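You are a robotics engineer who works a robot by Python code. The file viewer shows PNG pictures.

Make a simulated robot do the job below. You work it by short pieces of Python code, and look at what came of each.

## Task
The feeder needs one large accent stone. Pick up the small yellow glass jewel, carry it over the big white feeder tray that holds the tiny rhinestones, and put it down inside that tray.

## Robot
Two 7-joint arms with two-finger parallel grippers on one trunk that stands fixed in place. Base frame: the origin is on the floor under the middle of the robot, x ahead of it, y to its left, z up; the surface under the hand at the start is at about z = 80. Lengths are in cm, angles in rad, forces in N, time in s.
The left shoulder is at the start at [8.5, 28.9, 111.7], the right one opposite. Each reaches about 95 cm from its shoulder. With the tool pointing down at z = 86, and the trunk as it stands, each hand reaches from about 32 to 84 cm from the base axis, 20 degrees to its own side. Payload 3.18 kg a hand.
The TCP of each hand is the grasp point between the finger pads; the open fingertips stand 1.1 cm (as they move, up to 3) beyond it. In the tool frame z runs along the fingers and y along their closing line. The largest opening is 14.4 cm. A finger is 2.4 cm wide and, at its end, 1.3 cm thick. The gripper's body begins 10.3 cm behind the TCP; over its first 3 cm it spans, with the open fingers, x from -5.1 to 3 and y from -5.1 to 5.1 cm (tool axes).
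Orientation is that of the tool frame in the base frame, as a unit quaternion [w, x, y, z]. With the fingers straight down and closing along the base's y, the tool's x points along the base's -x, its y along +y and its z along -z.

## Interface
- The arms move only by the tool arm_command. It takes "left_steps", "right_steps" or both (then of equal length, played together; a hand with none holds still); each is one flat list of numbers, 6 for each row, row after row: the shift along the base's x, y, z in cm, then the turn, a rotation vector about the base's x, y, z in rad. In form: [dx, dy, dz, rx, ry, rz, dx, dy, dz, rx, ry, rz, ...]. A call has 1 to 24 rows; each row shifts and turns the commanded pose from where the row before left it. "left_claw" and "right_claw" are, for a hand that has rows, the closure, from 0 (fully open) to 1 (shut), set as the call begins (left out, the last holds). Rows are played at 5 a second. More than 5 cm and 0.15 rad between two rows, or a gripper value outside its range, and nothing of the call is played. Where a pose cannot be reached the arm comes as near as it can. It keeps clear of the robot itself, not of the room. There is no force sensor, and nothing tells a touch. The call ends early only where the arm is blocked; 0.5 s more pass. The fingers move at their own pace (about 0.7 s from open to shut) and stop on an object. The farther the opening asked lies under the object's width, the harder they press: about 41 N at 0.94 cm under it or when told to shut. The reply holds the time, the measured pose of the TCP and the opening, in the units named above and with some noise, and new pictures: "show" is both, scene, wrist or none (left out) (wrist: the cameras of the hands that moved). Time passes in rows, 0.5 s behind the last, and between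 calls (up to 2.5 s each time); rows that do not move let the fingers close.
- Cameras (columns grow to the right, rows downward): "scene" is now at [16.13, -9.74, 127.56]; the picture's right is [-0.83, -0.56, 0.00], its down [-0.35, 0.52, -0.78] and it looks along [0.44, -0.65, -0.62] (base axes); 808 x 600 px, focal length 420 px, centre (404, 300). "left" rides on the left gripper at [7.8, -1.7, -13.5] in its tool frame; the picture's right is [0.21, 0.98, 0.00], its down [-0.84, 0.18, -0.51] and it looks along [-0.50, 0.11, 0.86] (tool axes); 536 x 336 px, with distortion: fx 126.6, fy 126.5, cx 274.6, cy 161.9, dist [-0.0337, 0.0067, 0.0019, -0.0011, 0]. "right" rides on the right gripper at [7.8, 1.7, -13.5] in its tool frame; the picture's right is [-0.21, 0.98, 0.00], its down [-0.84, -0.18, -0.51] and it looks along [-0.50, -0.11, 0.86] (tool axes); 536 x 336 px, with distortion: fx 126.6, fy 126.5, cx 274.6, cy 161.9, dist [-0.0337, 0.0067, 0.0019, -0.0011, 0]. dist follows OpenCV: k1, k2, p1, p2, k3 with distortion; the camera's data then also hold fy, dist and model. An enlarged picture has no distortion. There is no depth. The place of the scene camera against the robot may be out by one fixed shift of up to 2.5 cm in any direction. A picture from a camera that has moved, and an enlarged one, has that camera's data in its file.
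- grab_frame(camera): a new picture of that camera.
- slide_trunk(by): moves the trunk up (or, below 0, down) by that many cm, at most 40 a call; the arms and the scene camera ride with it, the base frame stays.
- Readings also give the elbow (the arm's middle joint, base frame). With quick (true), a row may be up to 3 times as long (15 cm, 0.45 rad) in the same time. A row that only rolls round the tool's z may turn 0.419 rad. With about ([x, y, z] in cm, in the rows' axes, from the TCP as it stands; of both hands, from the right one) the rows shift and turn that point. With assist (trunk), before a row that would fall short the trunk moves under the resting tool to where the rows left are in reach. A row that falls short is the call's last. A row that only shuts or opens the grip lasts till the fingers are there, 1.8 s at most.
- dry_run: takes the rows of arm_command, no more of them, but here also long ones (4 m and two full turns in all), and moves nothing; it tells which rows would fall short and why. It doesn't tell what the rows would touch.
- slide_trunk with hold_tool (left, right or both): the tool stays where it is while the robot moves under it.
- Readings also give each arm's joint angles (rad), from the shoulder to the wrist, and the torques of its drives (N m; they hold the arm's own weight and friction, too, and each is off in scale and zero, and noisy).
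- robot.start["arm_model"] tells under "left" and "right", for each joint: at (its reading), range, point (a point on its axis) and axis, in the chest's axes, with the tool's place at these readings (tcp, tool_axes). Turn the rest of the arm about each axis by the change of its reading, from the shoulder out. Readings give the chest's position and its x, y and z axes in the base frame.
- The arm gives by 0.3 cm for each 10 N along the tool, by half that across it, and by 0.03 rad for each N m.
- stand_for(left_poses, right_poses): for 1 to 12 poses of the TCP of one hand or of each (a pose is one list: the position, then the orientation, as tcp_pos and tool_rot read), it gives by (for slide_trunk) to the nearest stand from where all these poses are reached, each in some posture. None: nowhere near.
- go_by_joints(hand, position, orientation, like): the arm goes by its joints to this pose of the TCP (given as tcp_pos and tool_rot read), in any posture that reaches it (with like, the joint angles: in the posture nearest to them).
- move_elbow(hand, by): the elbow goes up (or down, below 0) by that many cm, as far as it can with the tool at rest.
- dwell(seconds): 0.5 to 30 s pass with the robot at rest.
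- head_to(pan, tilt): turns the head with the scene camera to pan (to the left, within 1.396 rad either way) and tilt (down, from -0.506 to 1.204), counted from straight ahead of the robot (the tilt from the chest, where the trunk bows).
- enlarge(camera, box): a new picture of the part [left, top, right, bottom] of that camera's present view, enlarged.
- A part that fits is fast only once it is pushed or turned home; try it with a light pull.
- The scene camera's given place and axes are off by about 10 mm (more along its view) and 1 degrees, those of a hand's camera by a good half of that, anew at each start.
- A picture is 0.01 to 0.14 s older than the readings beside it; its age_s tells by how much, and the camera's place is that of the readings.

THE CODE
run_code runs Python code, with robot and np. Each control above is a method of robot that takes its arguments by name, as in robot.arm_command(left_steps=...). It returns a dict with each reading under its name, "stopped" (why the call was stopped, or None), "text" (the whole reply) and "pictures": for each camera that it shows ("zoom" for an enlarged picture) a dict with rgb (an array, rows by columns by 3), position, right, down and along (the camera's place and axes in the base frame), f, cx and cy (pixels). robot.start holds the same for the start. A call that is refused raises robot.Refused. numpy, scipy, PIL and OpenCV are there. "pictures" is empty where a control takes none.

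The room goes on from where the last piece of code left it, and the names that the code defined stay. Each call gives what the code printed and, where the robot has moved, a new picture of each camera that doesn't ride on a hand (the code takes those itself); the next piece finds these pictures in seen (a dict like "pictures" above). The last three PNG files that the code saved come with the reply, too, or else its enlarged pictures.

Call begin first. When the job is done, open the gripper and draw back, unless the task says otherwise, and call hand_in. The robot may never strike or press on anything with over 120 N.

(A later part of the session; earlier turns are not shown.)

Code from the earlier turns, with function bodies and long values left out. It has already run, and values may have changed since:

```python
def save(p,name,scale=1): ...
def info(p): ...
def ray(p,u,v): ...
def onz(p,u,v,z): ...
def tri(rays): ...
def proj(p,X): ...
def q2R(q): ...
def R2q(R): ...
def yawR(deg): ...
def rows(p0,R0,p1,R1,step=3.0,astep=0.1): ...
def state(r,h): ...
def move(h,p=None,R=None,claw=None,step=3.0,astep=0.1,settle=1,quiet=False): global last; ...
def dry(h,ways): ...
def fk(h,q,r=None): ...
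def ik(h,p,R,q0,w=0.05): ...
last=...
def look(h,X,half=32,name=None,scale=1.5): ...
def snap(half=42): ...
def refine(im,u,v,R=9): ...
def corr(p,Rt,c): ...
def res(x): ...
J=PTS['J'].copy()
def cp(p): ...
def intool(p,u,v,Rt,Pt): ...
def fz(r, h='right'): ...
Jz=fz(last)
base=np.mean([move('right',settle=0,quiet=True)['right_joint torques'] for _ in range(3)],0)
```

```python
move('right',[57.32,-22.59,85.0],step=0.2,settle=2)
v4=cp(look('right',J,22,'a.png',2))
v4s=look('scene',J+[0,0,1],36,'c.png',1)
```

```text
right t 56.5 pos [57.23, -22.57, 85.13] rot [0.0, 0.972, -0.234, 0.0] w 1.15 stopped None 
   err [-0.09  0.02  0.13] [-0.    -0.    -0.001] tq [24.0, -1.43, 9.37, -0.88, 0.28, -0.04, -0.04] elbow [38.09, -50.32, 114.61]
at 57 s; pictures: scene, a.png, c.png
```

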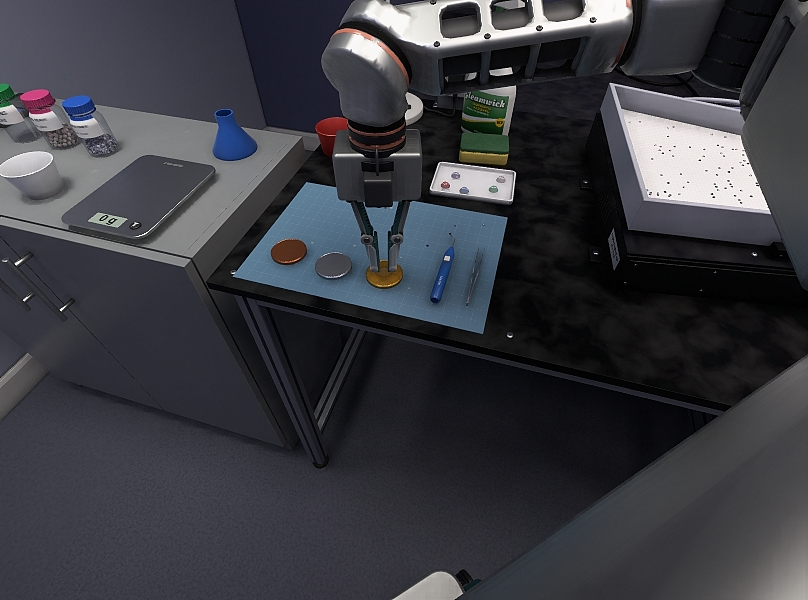

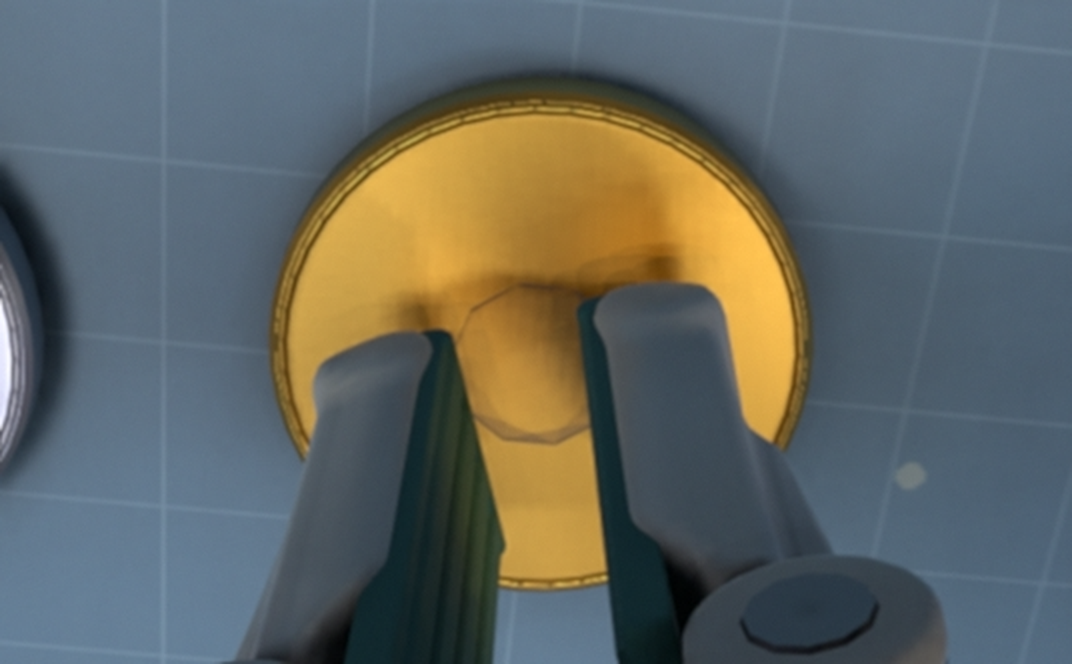

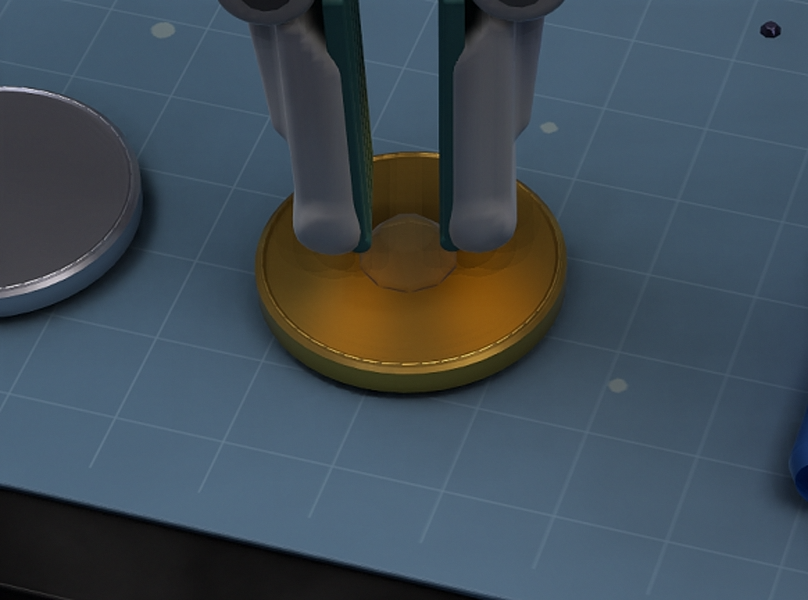

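```python
move('right',claw=0.82,settle=2,quiet=True)
move('right',[57.33,-22.56,84.1],step=0.3,settle=2)
move('right',claw=0.853,settle=2)
def Fup():
    return round(-(np.array(last['right_joint torques'])-base)@Jz/(Jz@Jz),1)
for z in (83.8,83.6,83.45):
    move('right',[57.33,-22.56,z],settle=2,quiet=True); print(z,last['right_tcp_pos'],last['right_grip_width'],Fup())
v4=cp(look('right',J,22,'a.png',2))
v4s=look('scene',J+[0,0,1],36,'c.png',1)
```

```text
right t 59.0 pos [57.29, -22.6, 84.03] rot [0.0, 0.972, -0.234, 0.001] w 2.62 stopped None 
   err [-0.04 -0.04 -0.07] [-0.    -0.002 -0.001] tq [23.21, -1.08, 9.24, -0.61, 0.2, -0.11, -0.01] elbow [38.38, -49.99, 114.31]
right t 60.0 pos [57.29, -22.6, 84.03] rot [0.0, 0.972, -0.234, 0.001] w 2.08 stopped None 
   err [-0.04 -0.04 -0.07] [-0.    -0.002 -0.001] tq [23.36, -1.28, 9.4, -0.62, 0.22, -0.08, -0.02] elbow [38.38, -49.99, 114.31]
83.8 [57.31, -22.66, 83.8] 2.08 1.0
83.6 [57.31, -22.65, 83.8] 2.08 4.1
83.45 [57.31, -22.65, 83.8] 2.08 8.0
at 62 s; pictures: scene, a.png, c.png
```

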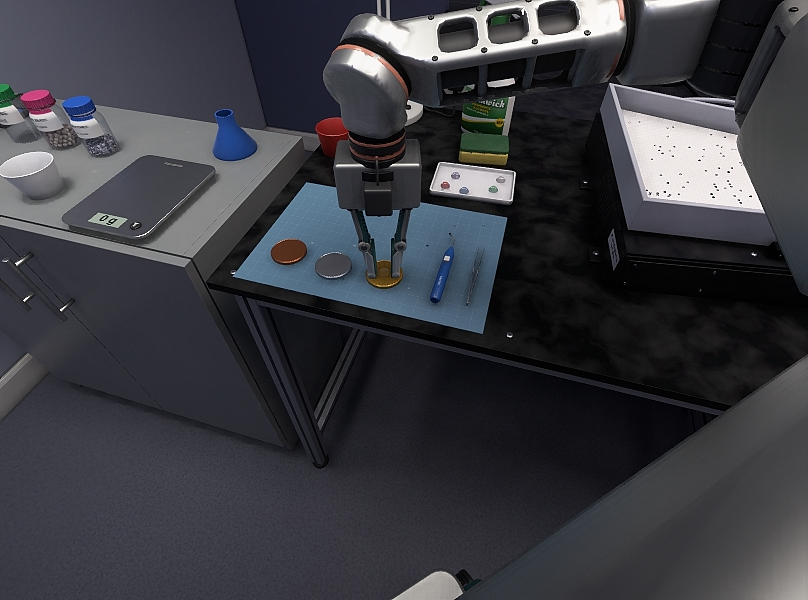

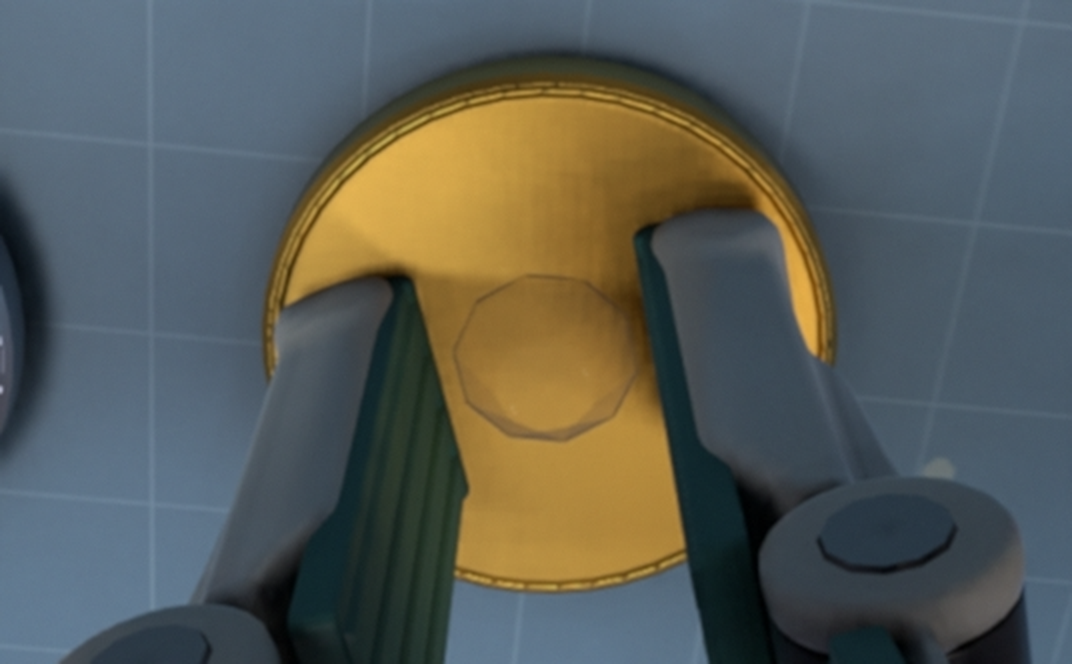

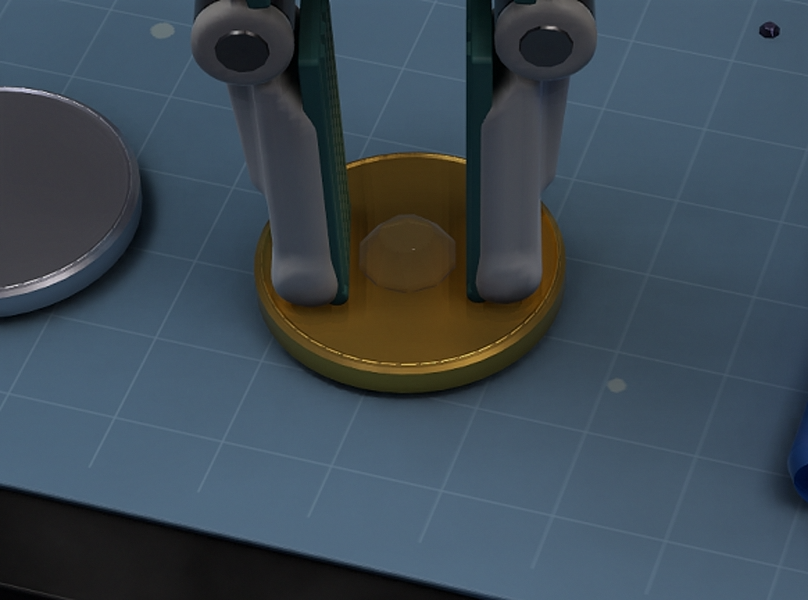

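```python
move('right',claw=0.892,settle=4); print(Fup())
v4=cp(look('right',J,22,'a.png',2))
v4s=look('scene',J+[0,0,1],36,'c.png',1)
```

```text
right t 63.5 pos [57.33, -22.64, 83.76] rot [0.001, 0.972, -0.234, 0.001] w 1.63 stopped None 
   err [ 0.   -0.08  0.31] [-0.002 -0.001 -0.001] tq [19.24, -1.33, 7.33, -0.42, 0.16, -0.41, 0.0] elbow [38.4, -49.98, 113.7]
7.5
at 64 s; pictures: scene, a.png, c.png
```

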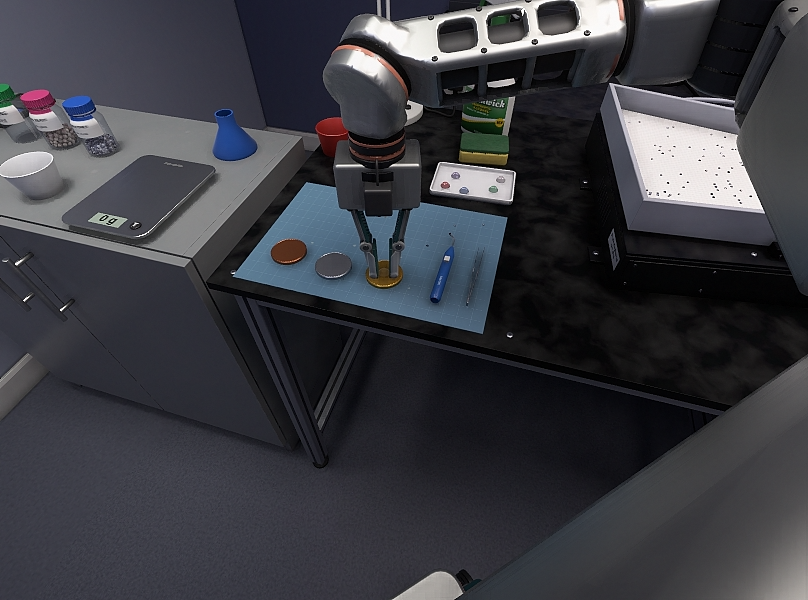

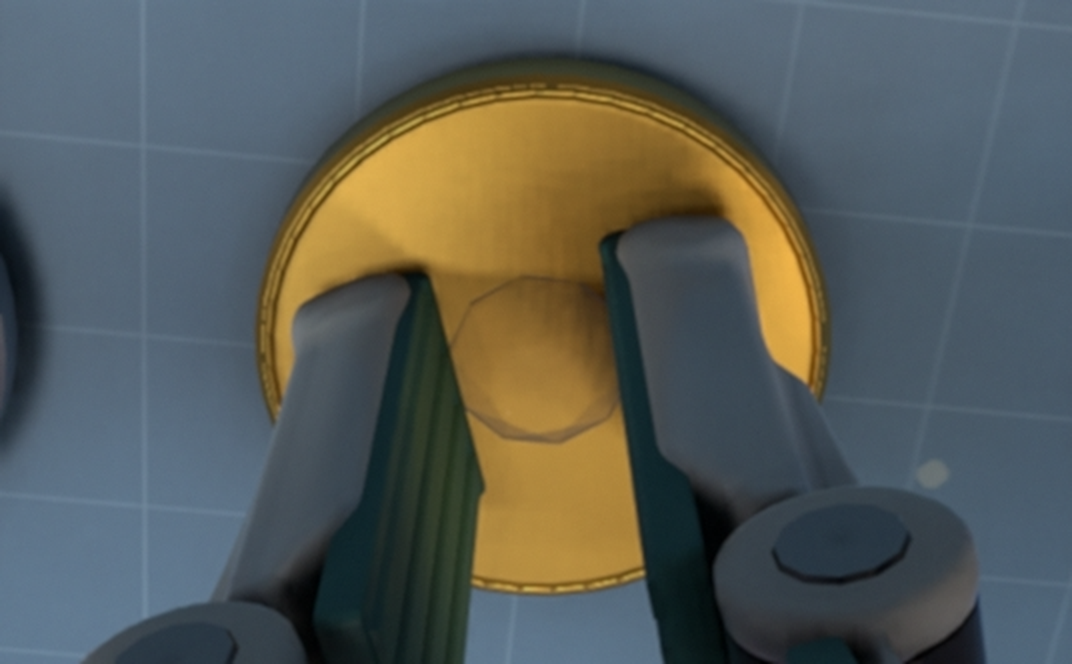

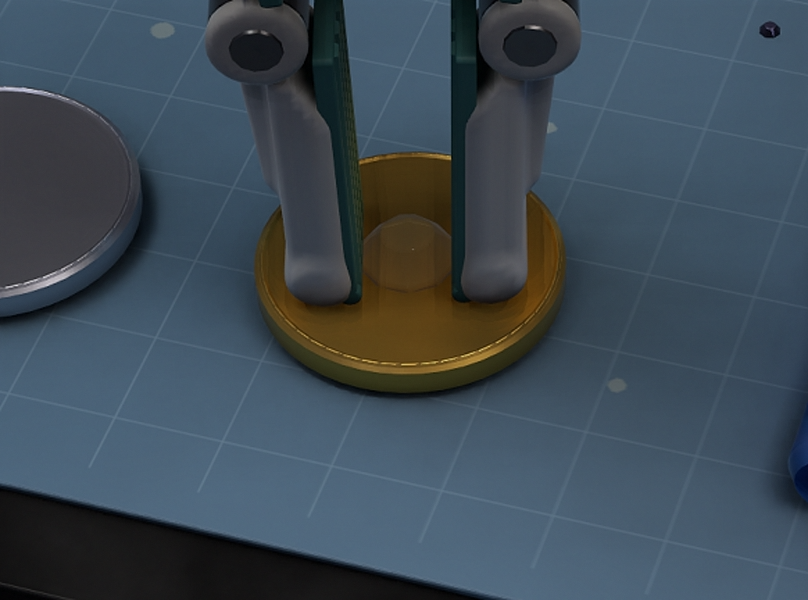

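```python
move('right',[57.33,-22.60,83.9],step=0.15,settle=1)
move('right',[57.33,-22.60,85.0],step=0.2,settle=2)
v4=cp(look('right',J,22,'a.png',2))
v4s=look('scene',J+[0,0,1],36,'c.png',1)
```

```text
right t 64.6 pos [57.33, -22.64, 83.81] rot [0.001, 0.972, -0.234, 0.001] w 1.61 stopped None 
   err [ 0.   -0.04 -0.09] [-0.002 -0.001 -0.001] tq [23.03, -0.32, 9.44, -0.33, 0.25, -0.13, 0.0] elbow [38.37, -49.99, 114.02]
right t 66.4 pos [57.44, -22.65, 84.94] rot [0.001, 0.972, -0.234, 0.001] w 1.56 stopped None 
   err [ 0.11 -0.05 -0.06] [-0.002 -0.001 -0.001] tq [23.98, -1.23, 9.64, -1.27, 0.39, 0.02, -0.08] elbow [38.33, -50.36, 114.37]
at 66 s; pictures: scene, a.png, c.png
```

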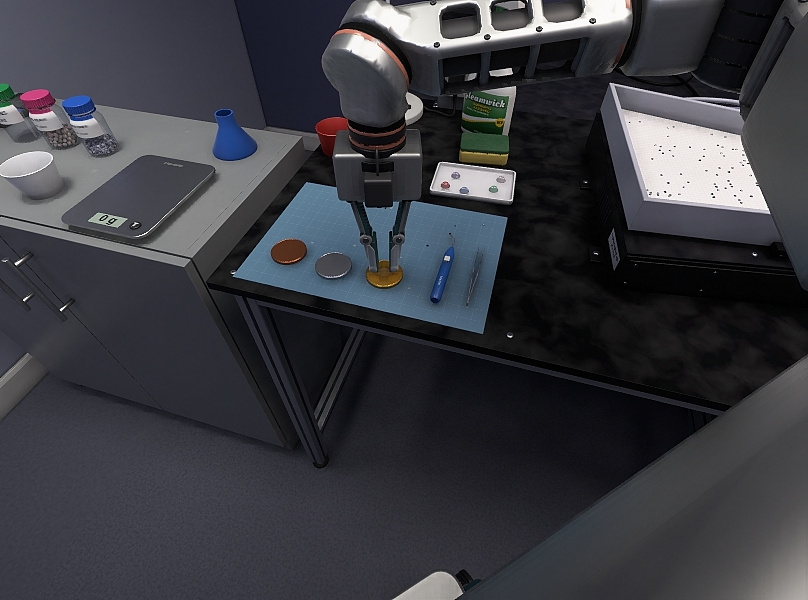

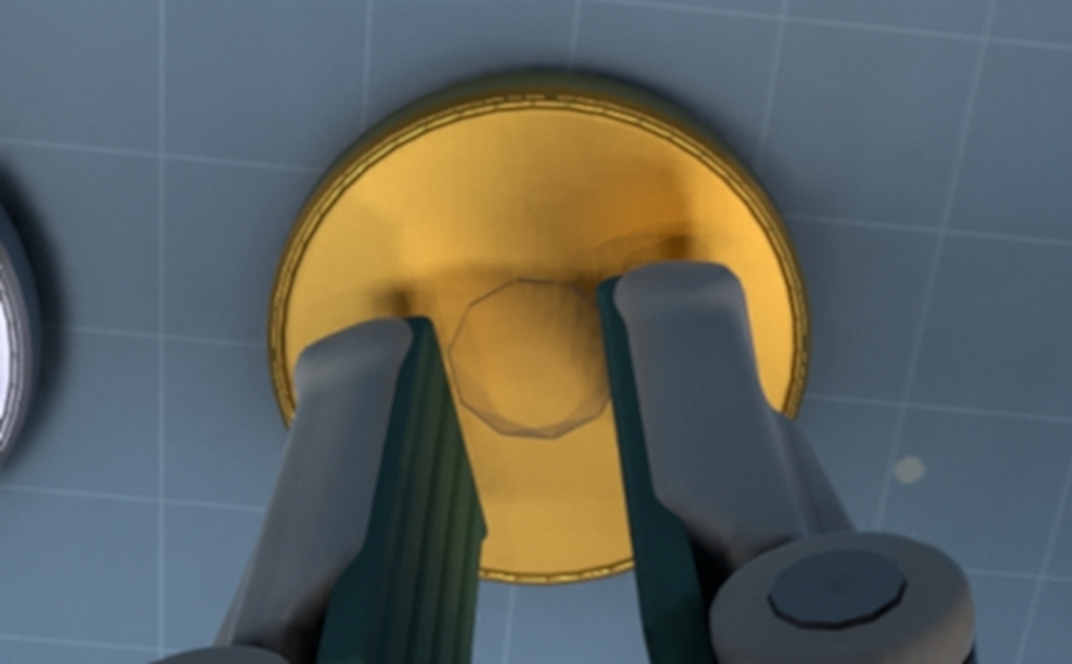

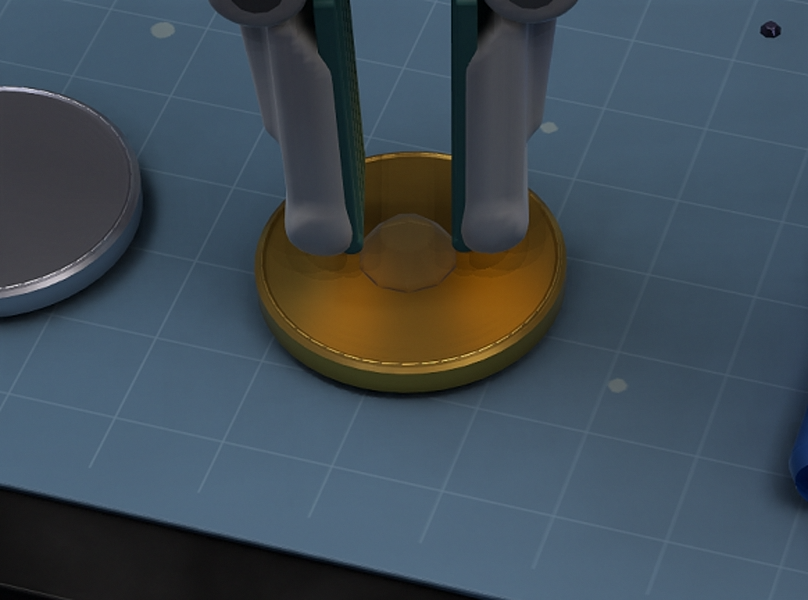

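```python
move('right',claw=0.853,settle=2,quiet=True)
move('right',[57.33,-22.58,84.0],step=0.3,settle=1)
for z in (83.7,83.5,83.3):
    move('right',[57.33,-22.58,z],settle=1,quiet=True); print(z,last['right_tcp_pos'],last['right_grip_width'],Fup())
move('right',claw=0.912,settle=4); print(Fup())
v4=cp(look('right',J,22,'a.png',2))
v4s=look('scene',J+[0,0,1],36,'c.png',1)
```

```text
right t 68.5 pos [57.22, -22.57, 84.0] rot [0.001, 0.972, -0.234, 0.001] w 2.17 stopped None 
   err [-0.11  0.01  0.  ] [-0.002 -0.001 -0.001] tq [22.86, -0.94, 9.5, -0.46, 0.2, -0.13, -0.02] elbow [38.11, -50.06, 114.02]
83.7 [57.29, -22.55, 83.85] 2.17 3.6
83.5 [57.29, -22.55, 83.84] 2.17 8.5
83.3 [57.29, -22.54, 83.84] 2.17 12.3
right t 71.4 pos [57.26, -22.47, 83.66] rot [0.001, 0.972, -0.236, 0.002] w 1.61 stopped None 
   err [-0.07  0.11  0.36] [-0.003 -0.003 -0.005] tq [18.61, -1.64, 6.59, -1.06, 0.04, -0.67, -0.02] elbow [38.17, -50.19, 114.1]
9.0
at 71 s; pictures: scene, a.png, c.png
```

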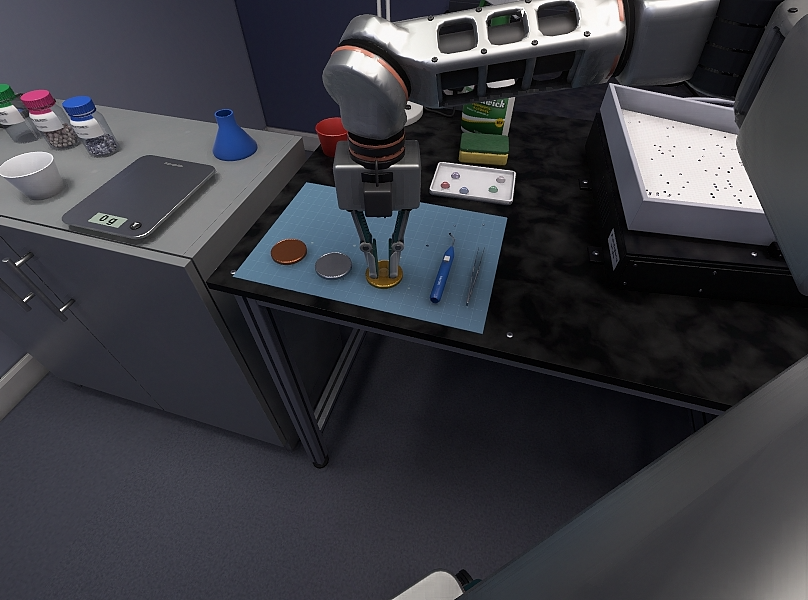

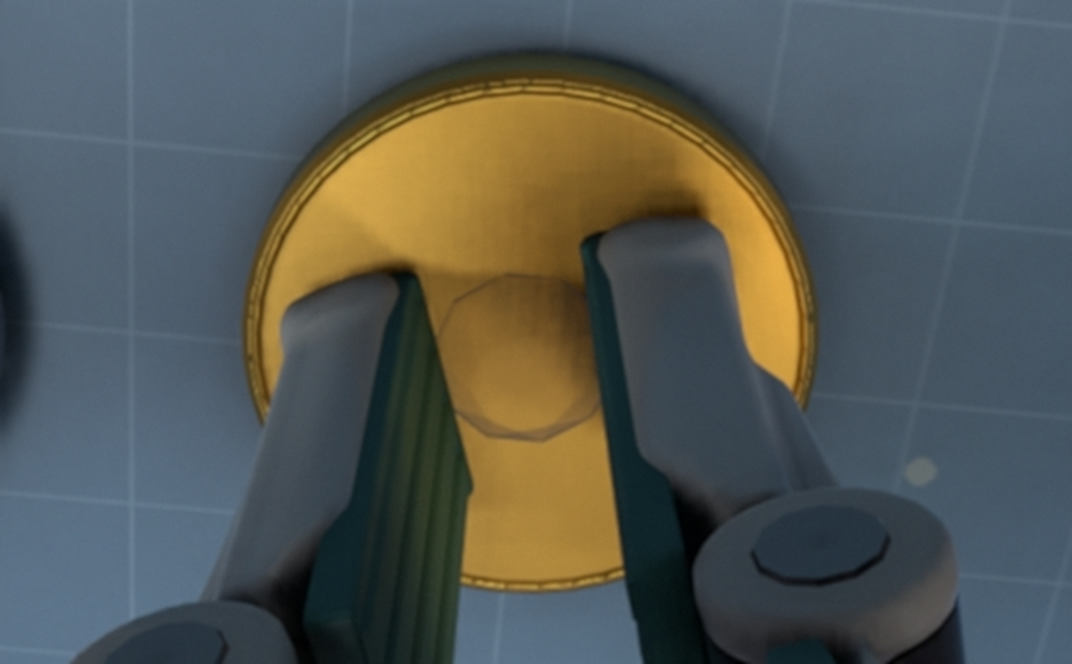

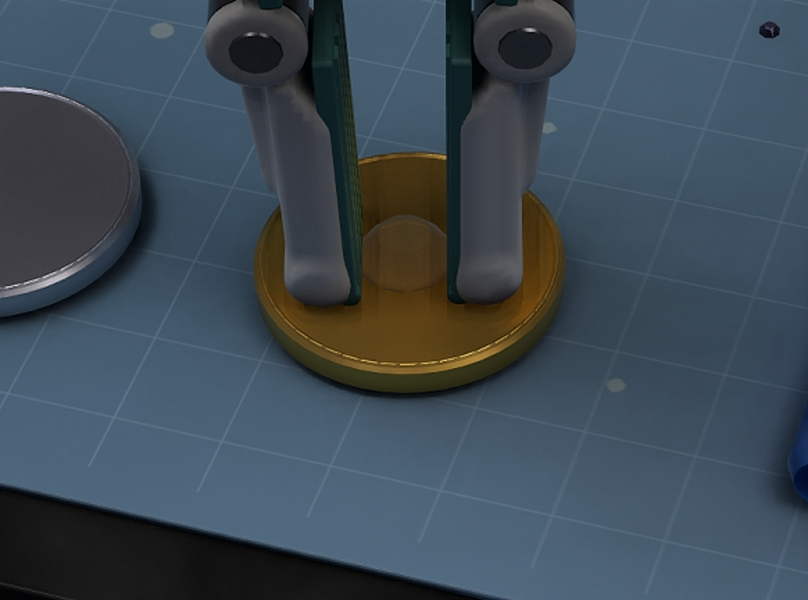

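```python
move('right',[57.29,-22.52,83.8],step=0.15,settle=1)
move('right',[57.29,-22.52,85.0],step=0.2,settle=2)
v4=cp(look('right',J,22,'a.png',2))
v4s=look('scene',J+[0,0,1],36,'c.png',1)
```

```text
right t 72.6 pos [57.23, -22.43, 83.85] rot [0.0, 0.972, -0.235, 0.003] w 1.48 stopped None 
   err [-0.06  0.09  0.05] [-0.001 -0.006 -0.003] tq [22.3, -0.48, 8.31, -0.52, 0.32, -0.02, 0.02] elbow [38.17, -50.19, 114.1]
right t 74.5 pos [57.23, -22.49, 84.92] rot [0.001, 0.972, -0.235, 0.003] w 1.24 stopped None 
   err [-0.06  0.03 -0.08] [-0.003 -0.005 -0.003] tq [23.51, -1.1, 9.33, -1.23, 0.24, -0.05, -0.03] elbow [38.0, -49.98, 114.42]
at 75 s; pictures: scene, a.png, c.png
```

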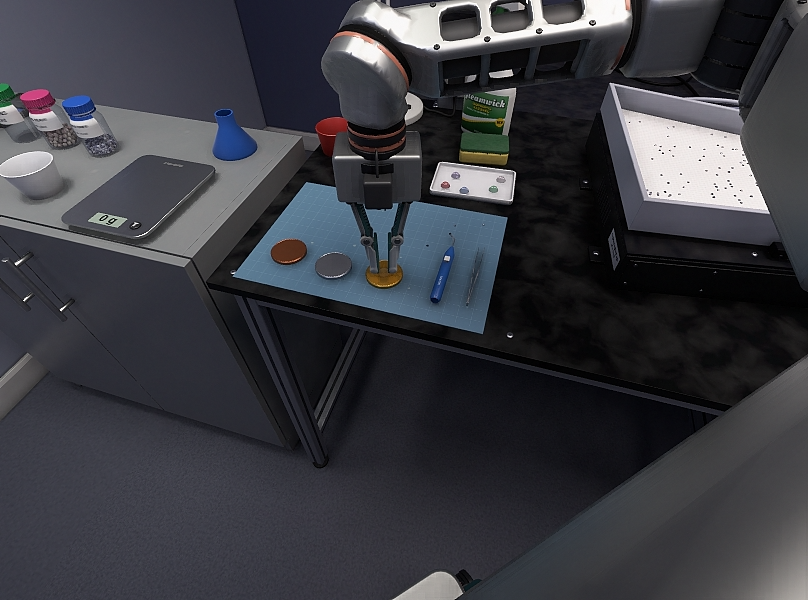

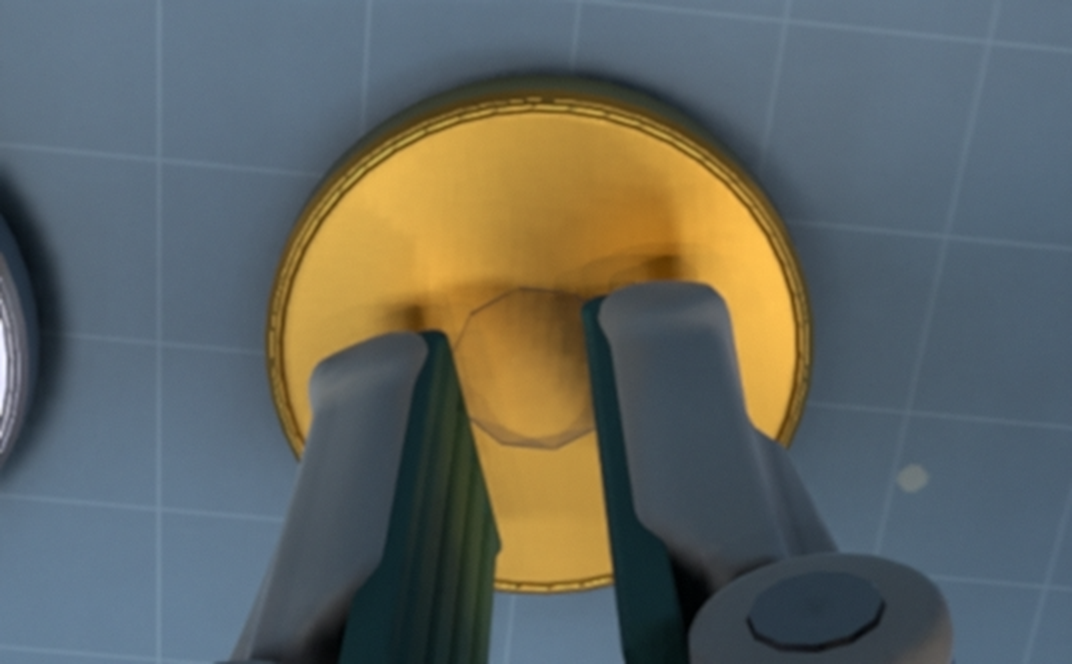

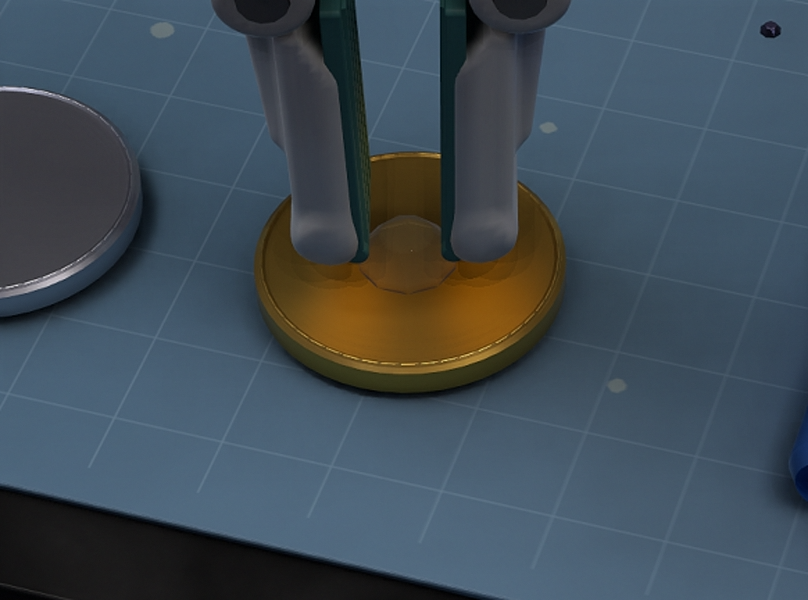

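```python
C0=np.array([57.29,-22.55,0]); U=np.array([np.cos(np.radians(-27)),np.sin(np.radians(-27)),0]); Wd=np.array([-U[1],U[0],0])
def at(a,z,w=0): return C0+a*U+w*Wd+[0,0,z]
def where():
    d=np.array(last['right_tcp_pos'])-C0; return np.round([d@U,d@Wd,d[2]],2)
def pics(a=0,hs=36,hh=22):
    global v4,v4s
    v4=cp(look('right',J+a*U,hh,'a.png',2)); v4s=look('scene',J+a*U+[0,0,1.6],hs,'c.png',1)
move('right',at(-2.7,85.0),claw=0.93,step=0.8,settle=1)
move('right',at(-2.7,83.88),step=0.3,settle=2); print(where(),Fup())
pics()
```

```text
right t 75.9 pos [54.85, -21.31, 84.85] rot [0.001, 0.972, -0.235, 0.003] w 0.95 stopped None 
   err [-0.034  0.014 -0.15 ] [-0.003 -0.005 -0.003] tq [22.3, -1.06, 9.45, -1.3, 0.39, -0.02, -0.08] elbow [38.07, -50.14, 114.47]
right t 77.2 pos [54.68, -21.34, 83.88] rot [0.001, 0.972, -0.235, 0.003] w 0.95 stopped None 
   err [-0.204 -0.016  0.   ] [-0.003 -0.005 -0.003] tq [22.44, -0.8, 9.6, 0.02, 0.2, -0.18, 0.05] elbow [37.8, -50.16, 113.82]
[-2.87 -0.11 83.88] 1.1
at 77 s; pictures: scene, a.png, c.png
```

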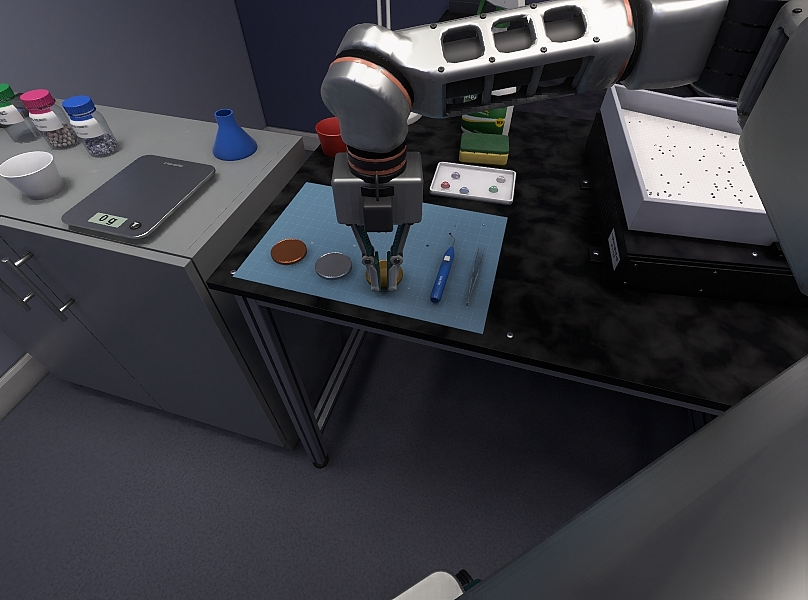

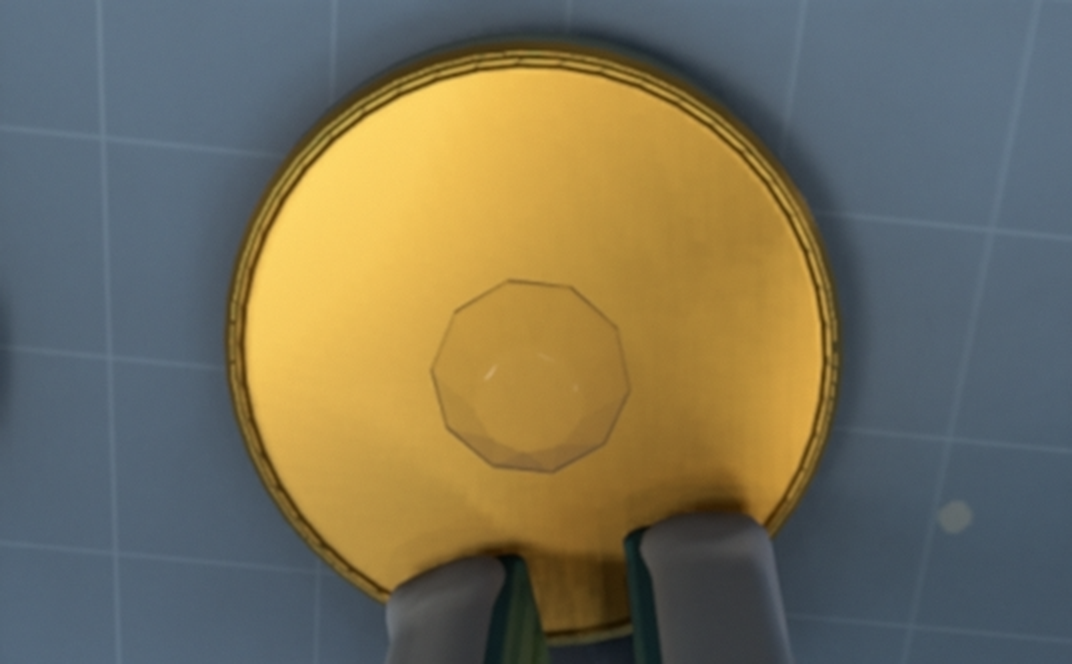

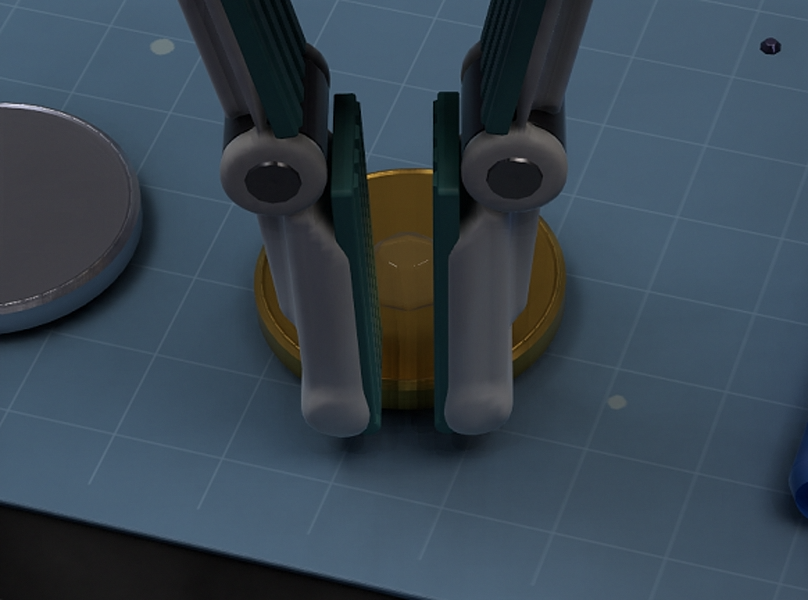

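```python
move('right',at(-0.8,83.88,0.03),step=0.2,settle=2); print(where(),Fup())
pics(0.8)
```

```text
right t 79.7 pos [56.56, -22.19, 83.76] rot [0.001, 0.972, -0.235, 0.003] w 0.95 stopped None 
   err [-0.031 -0.03  -0.12 ] [-0.003 -0.005 -0.003] tq [23.11, -0.88, 9.46, -0.73, 0.2, -0.11, -0.06] elbow [38.19, -49.98, 113.89]
[-0.81 -0.01 83.76] 0.3
at 80 s; pictures: scene, a.png, c.png
```

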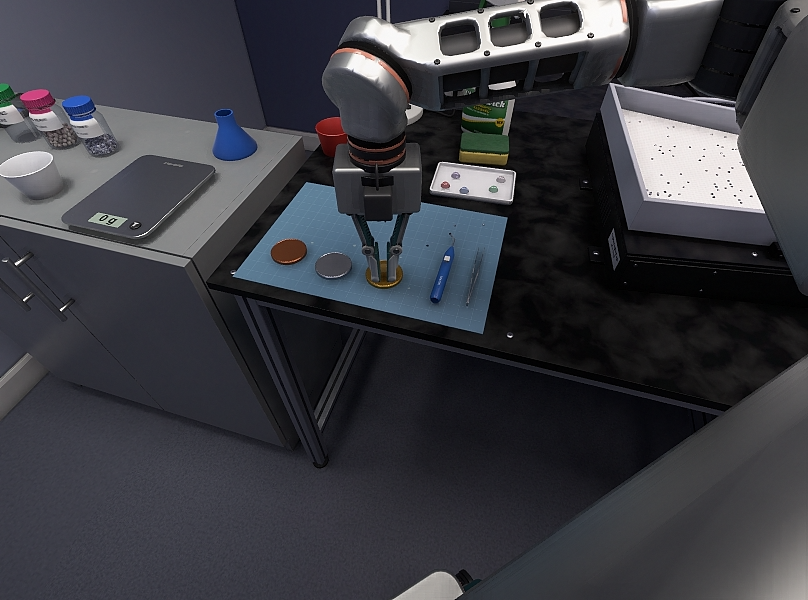

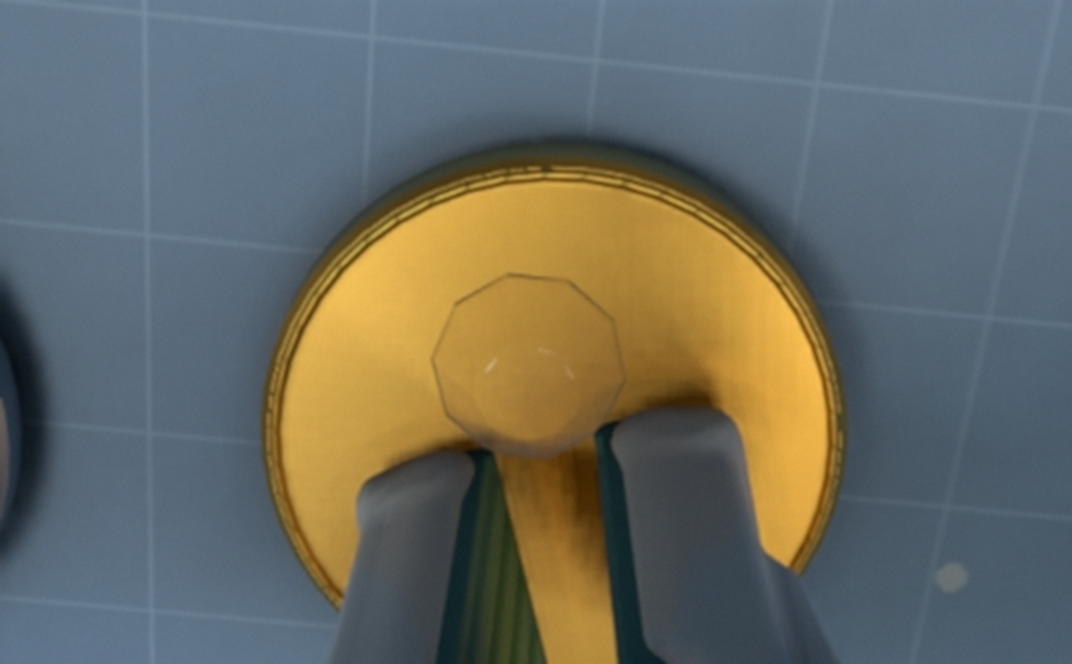

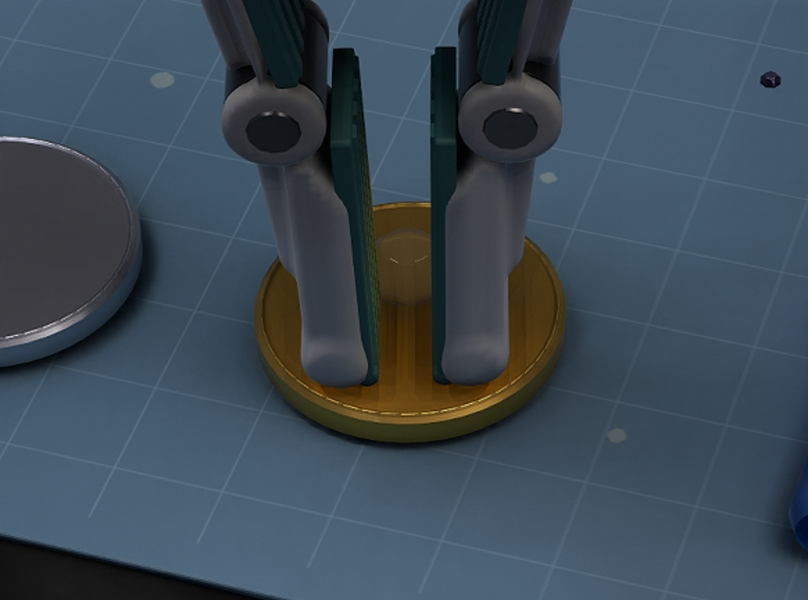

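```python
move('right',at(0.3,83.9,0.05),step=0.15,settle=2); print(where(),Fup())
pics(1.8)
```

```text
right t 81.8 pos [57.43, -22.45, 83.92] rot [0.001, 0.972, -0.235, 0.003] w 0.95 stopped None 
   err [-0.15   0.192  0.02 ] [-0.003 -0.005 -0.003] tq [23.1, -1.14, 9.07, -0.58, 0.16, -0.07, -0.05] elbow [38.35, -49.8, 114.18]
[ 0.08  0.15 83.92] 0.7
at 82 s; pictures: scene, a.png, c.png
```

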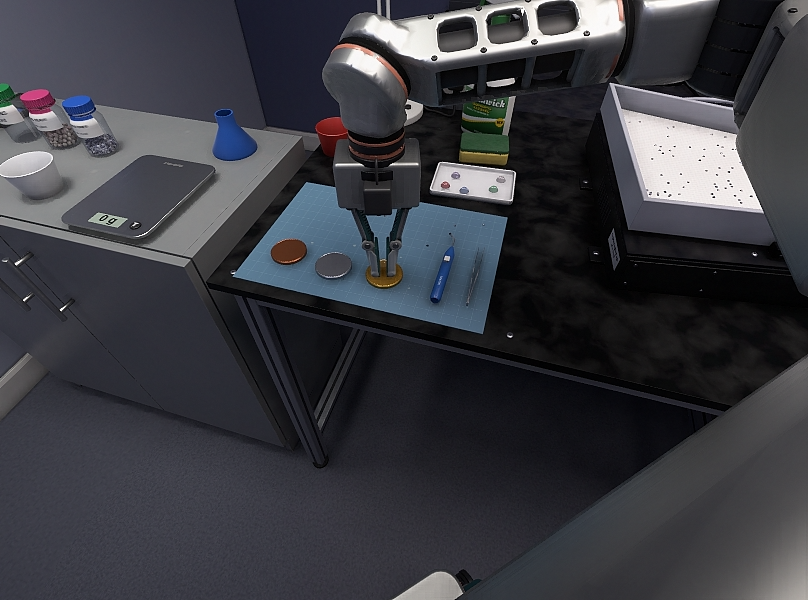

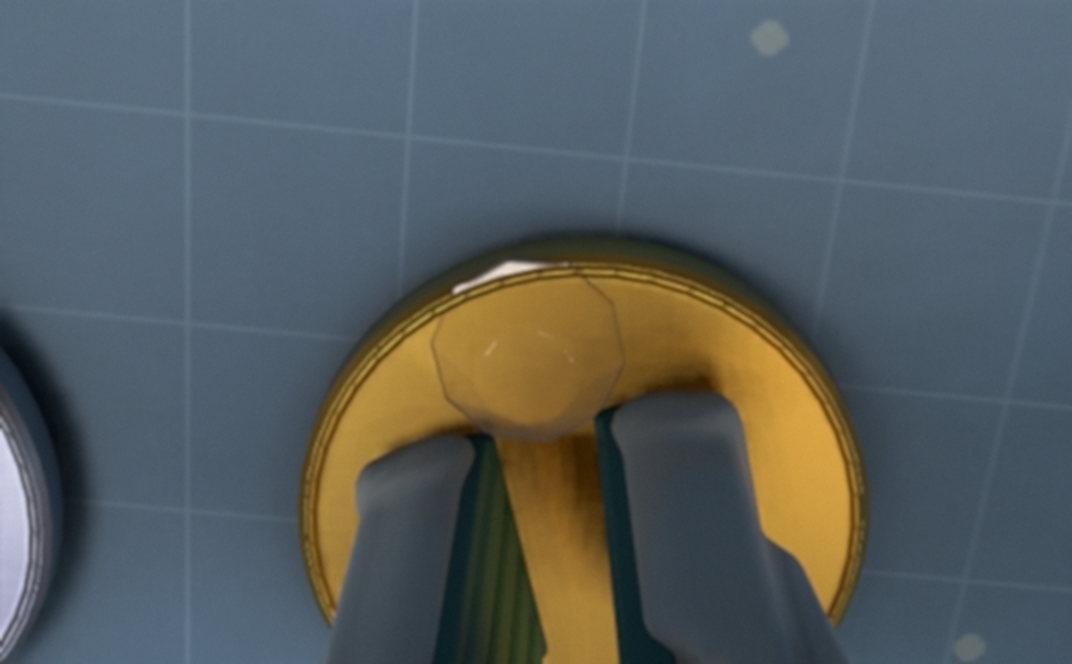

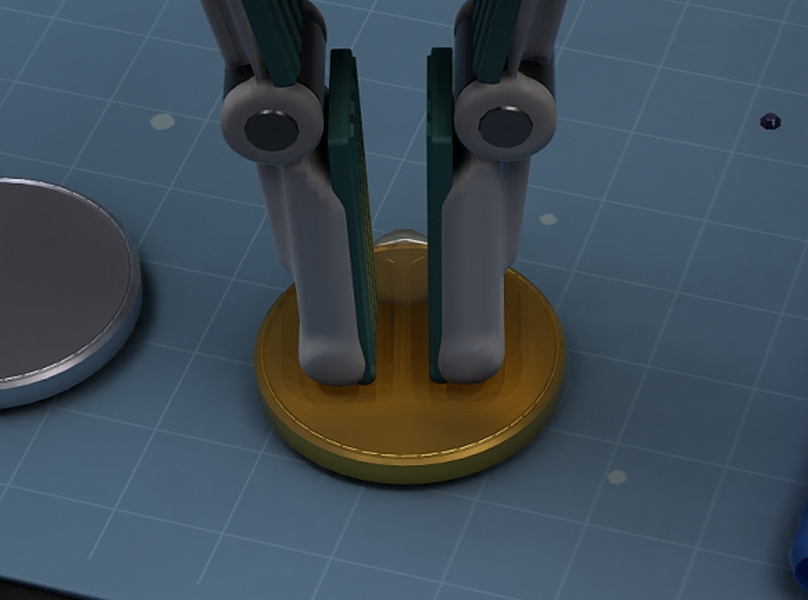

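```python
move('right',at(0.65,83.88,-0.08),step=0.1,settle=2); print(where(),Fup())
pics(2.3)
```

```text
right t 83.1 pos [57.69, -22.84, 83.8] rot [0.001, 0.972, -0.235, 0.003] w 0.95 stopped None 
   err [-0.143  0.076 -0.08 ] [-0.003 -0.005 -0.003] tq [24.11, -0.5, 9.35, -0.3, 0.19, 0.01, -0.03] elbow [38.15, -49.98, 114.15]
[ 0.49 -0.08 83.8 ] -0.9
at 83 s; pictures: scene, a.png, c.png
```

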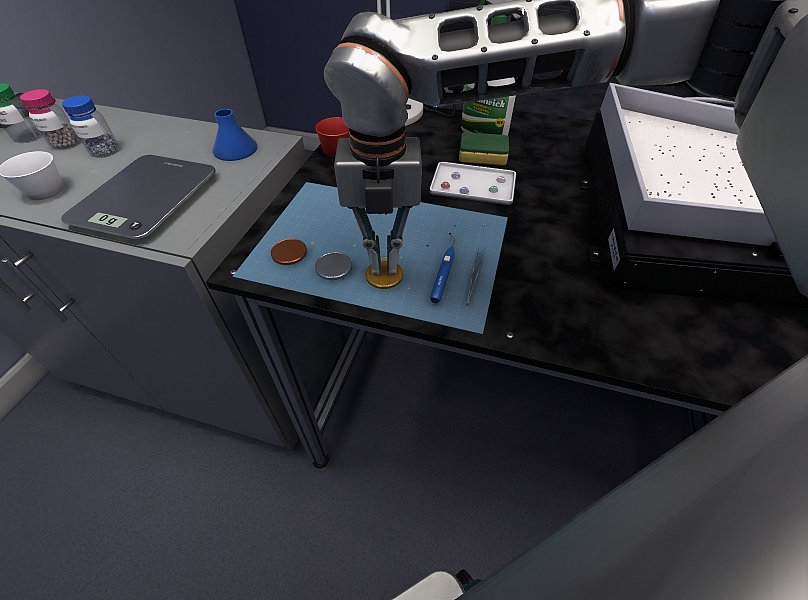

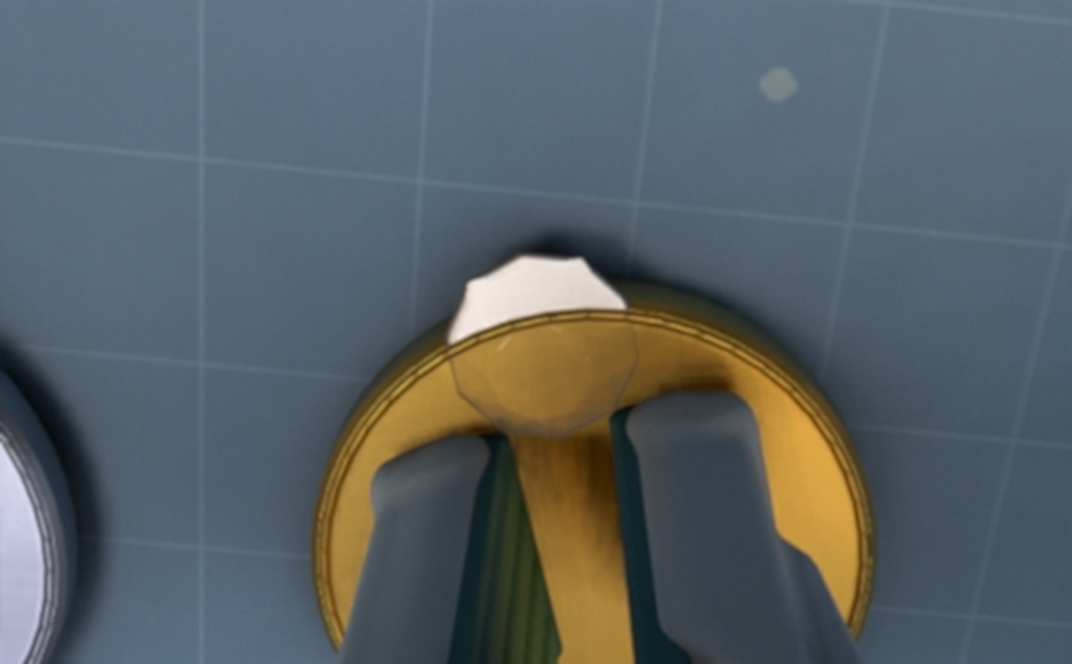

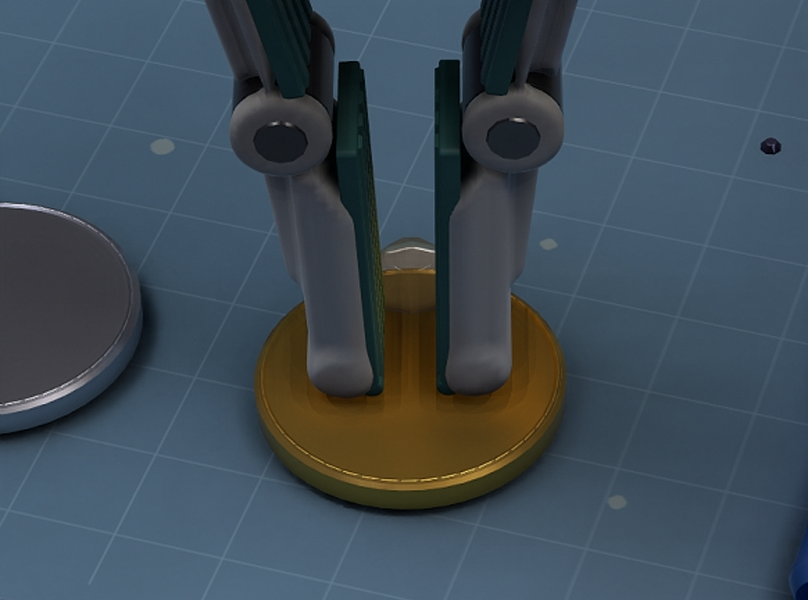

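```python
move('right',at(0.9,83.88,-0.1),step=0.1,settle=2); print(where(),Fup())
pics(2.5)
```

```text
right t 84.3 pos [57.97, -23.06, 83.87] rot [0.001, 0.972, -0.235, 0.003] w 0.95 stopped None 
   err [-0.077 -0.012 -0.01 ] [-0.003 -0.005 -0.003] tq [23.61, -0.75, 9.62, -0.37, 0.16, -0.13, 0.04] elbow [38.15, -49.98, 114.15]
[ 0.84 -0.15 83.87] -0.5
at 84 s; pictures: scene, a.png, c.png
```

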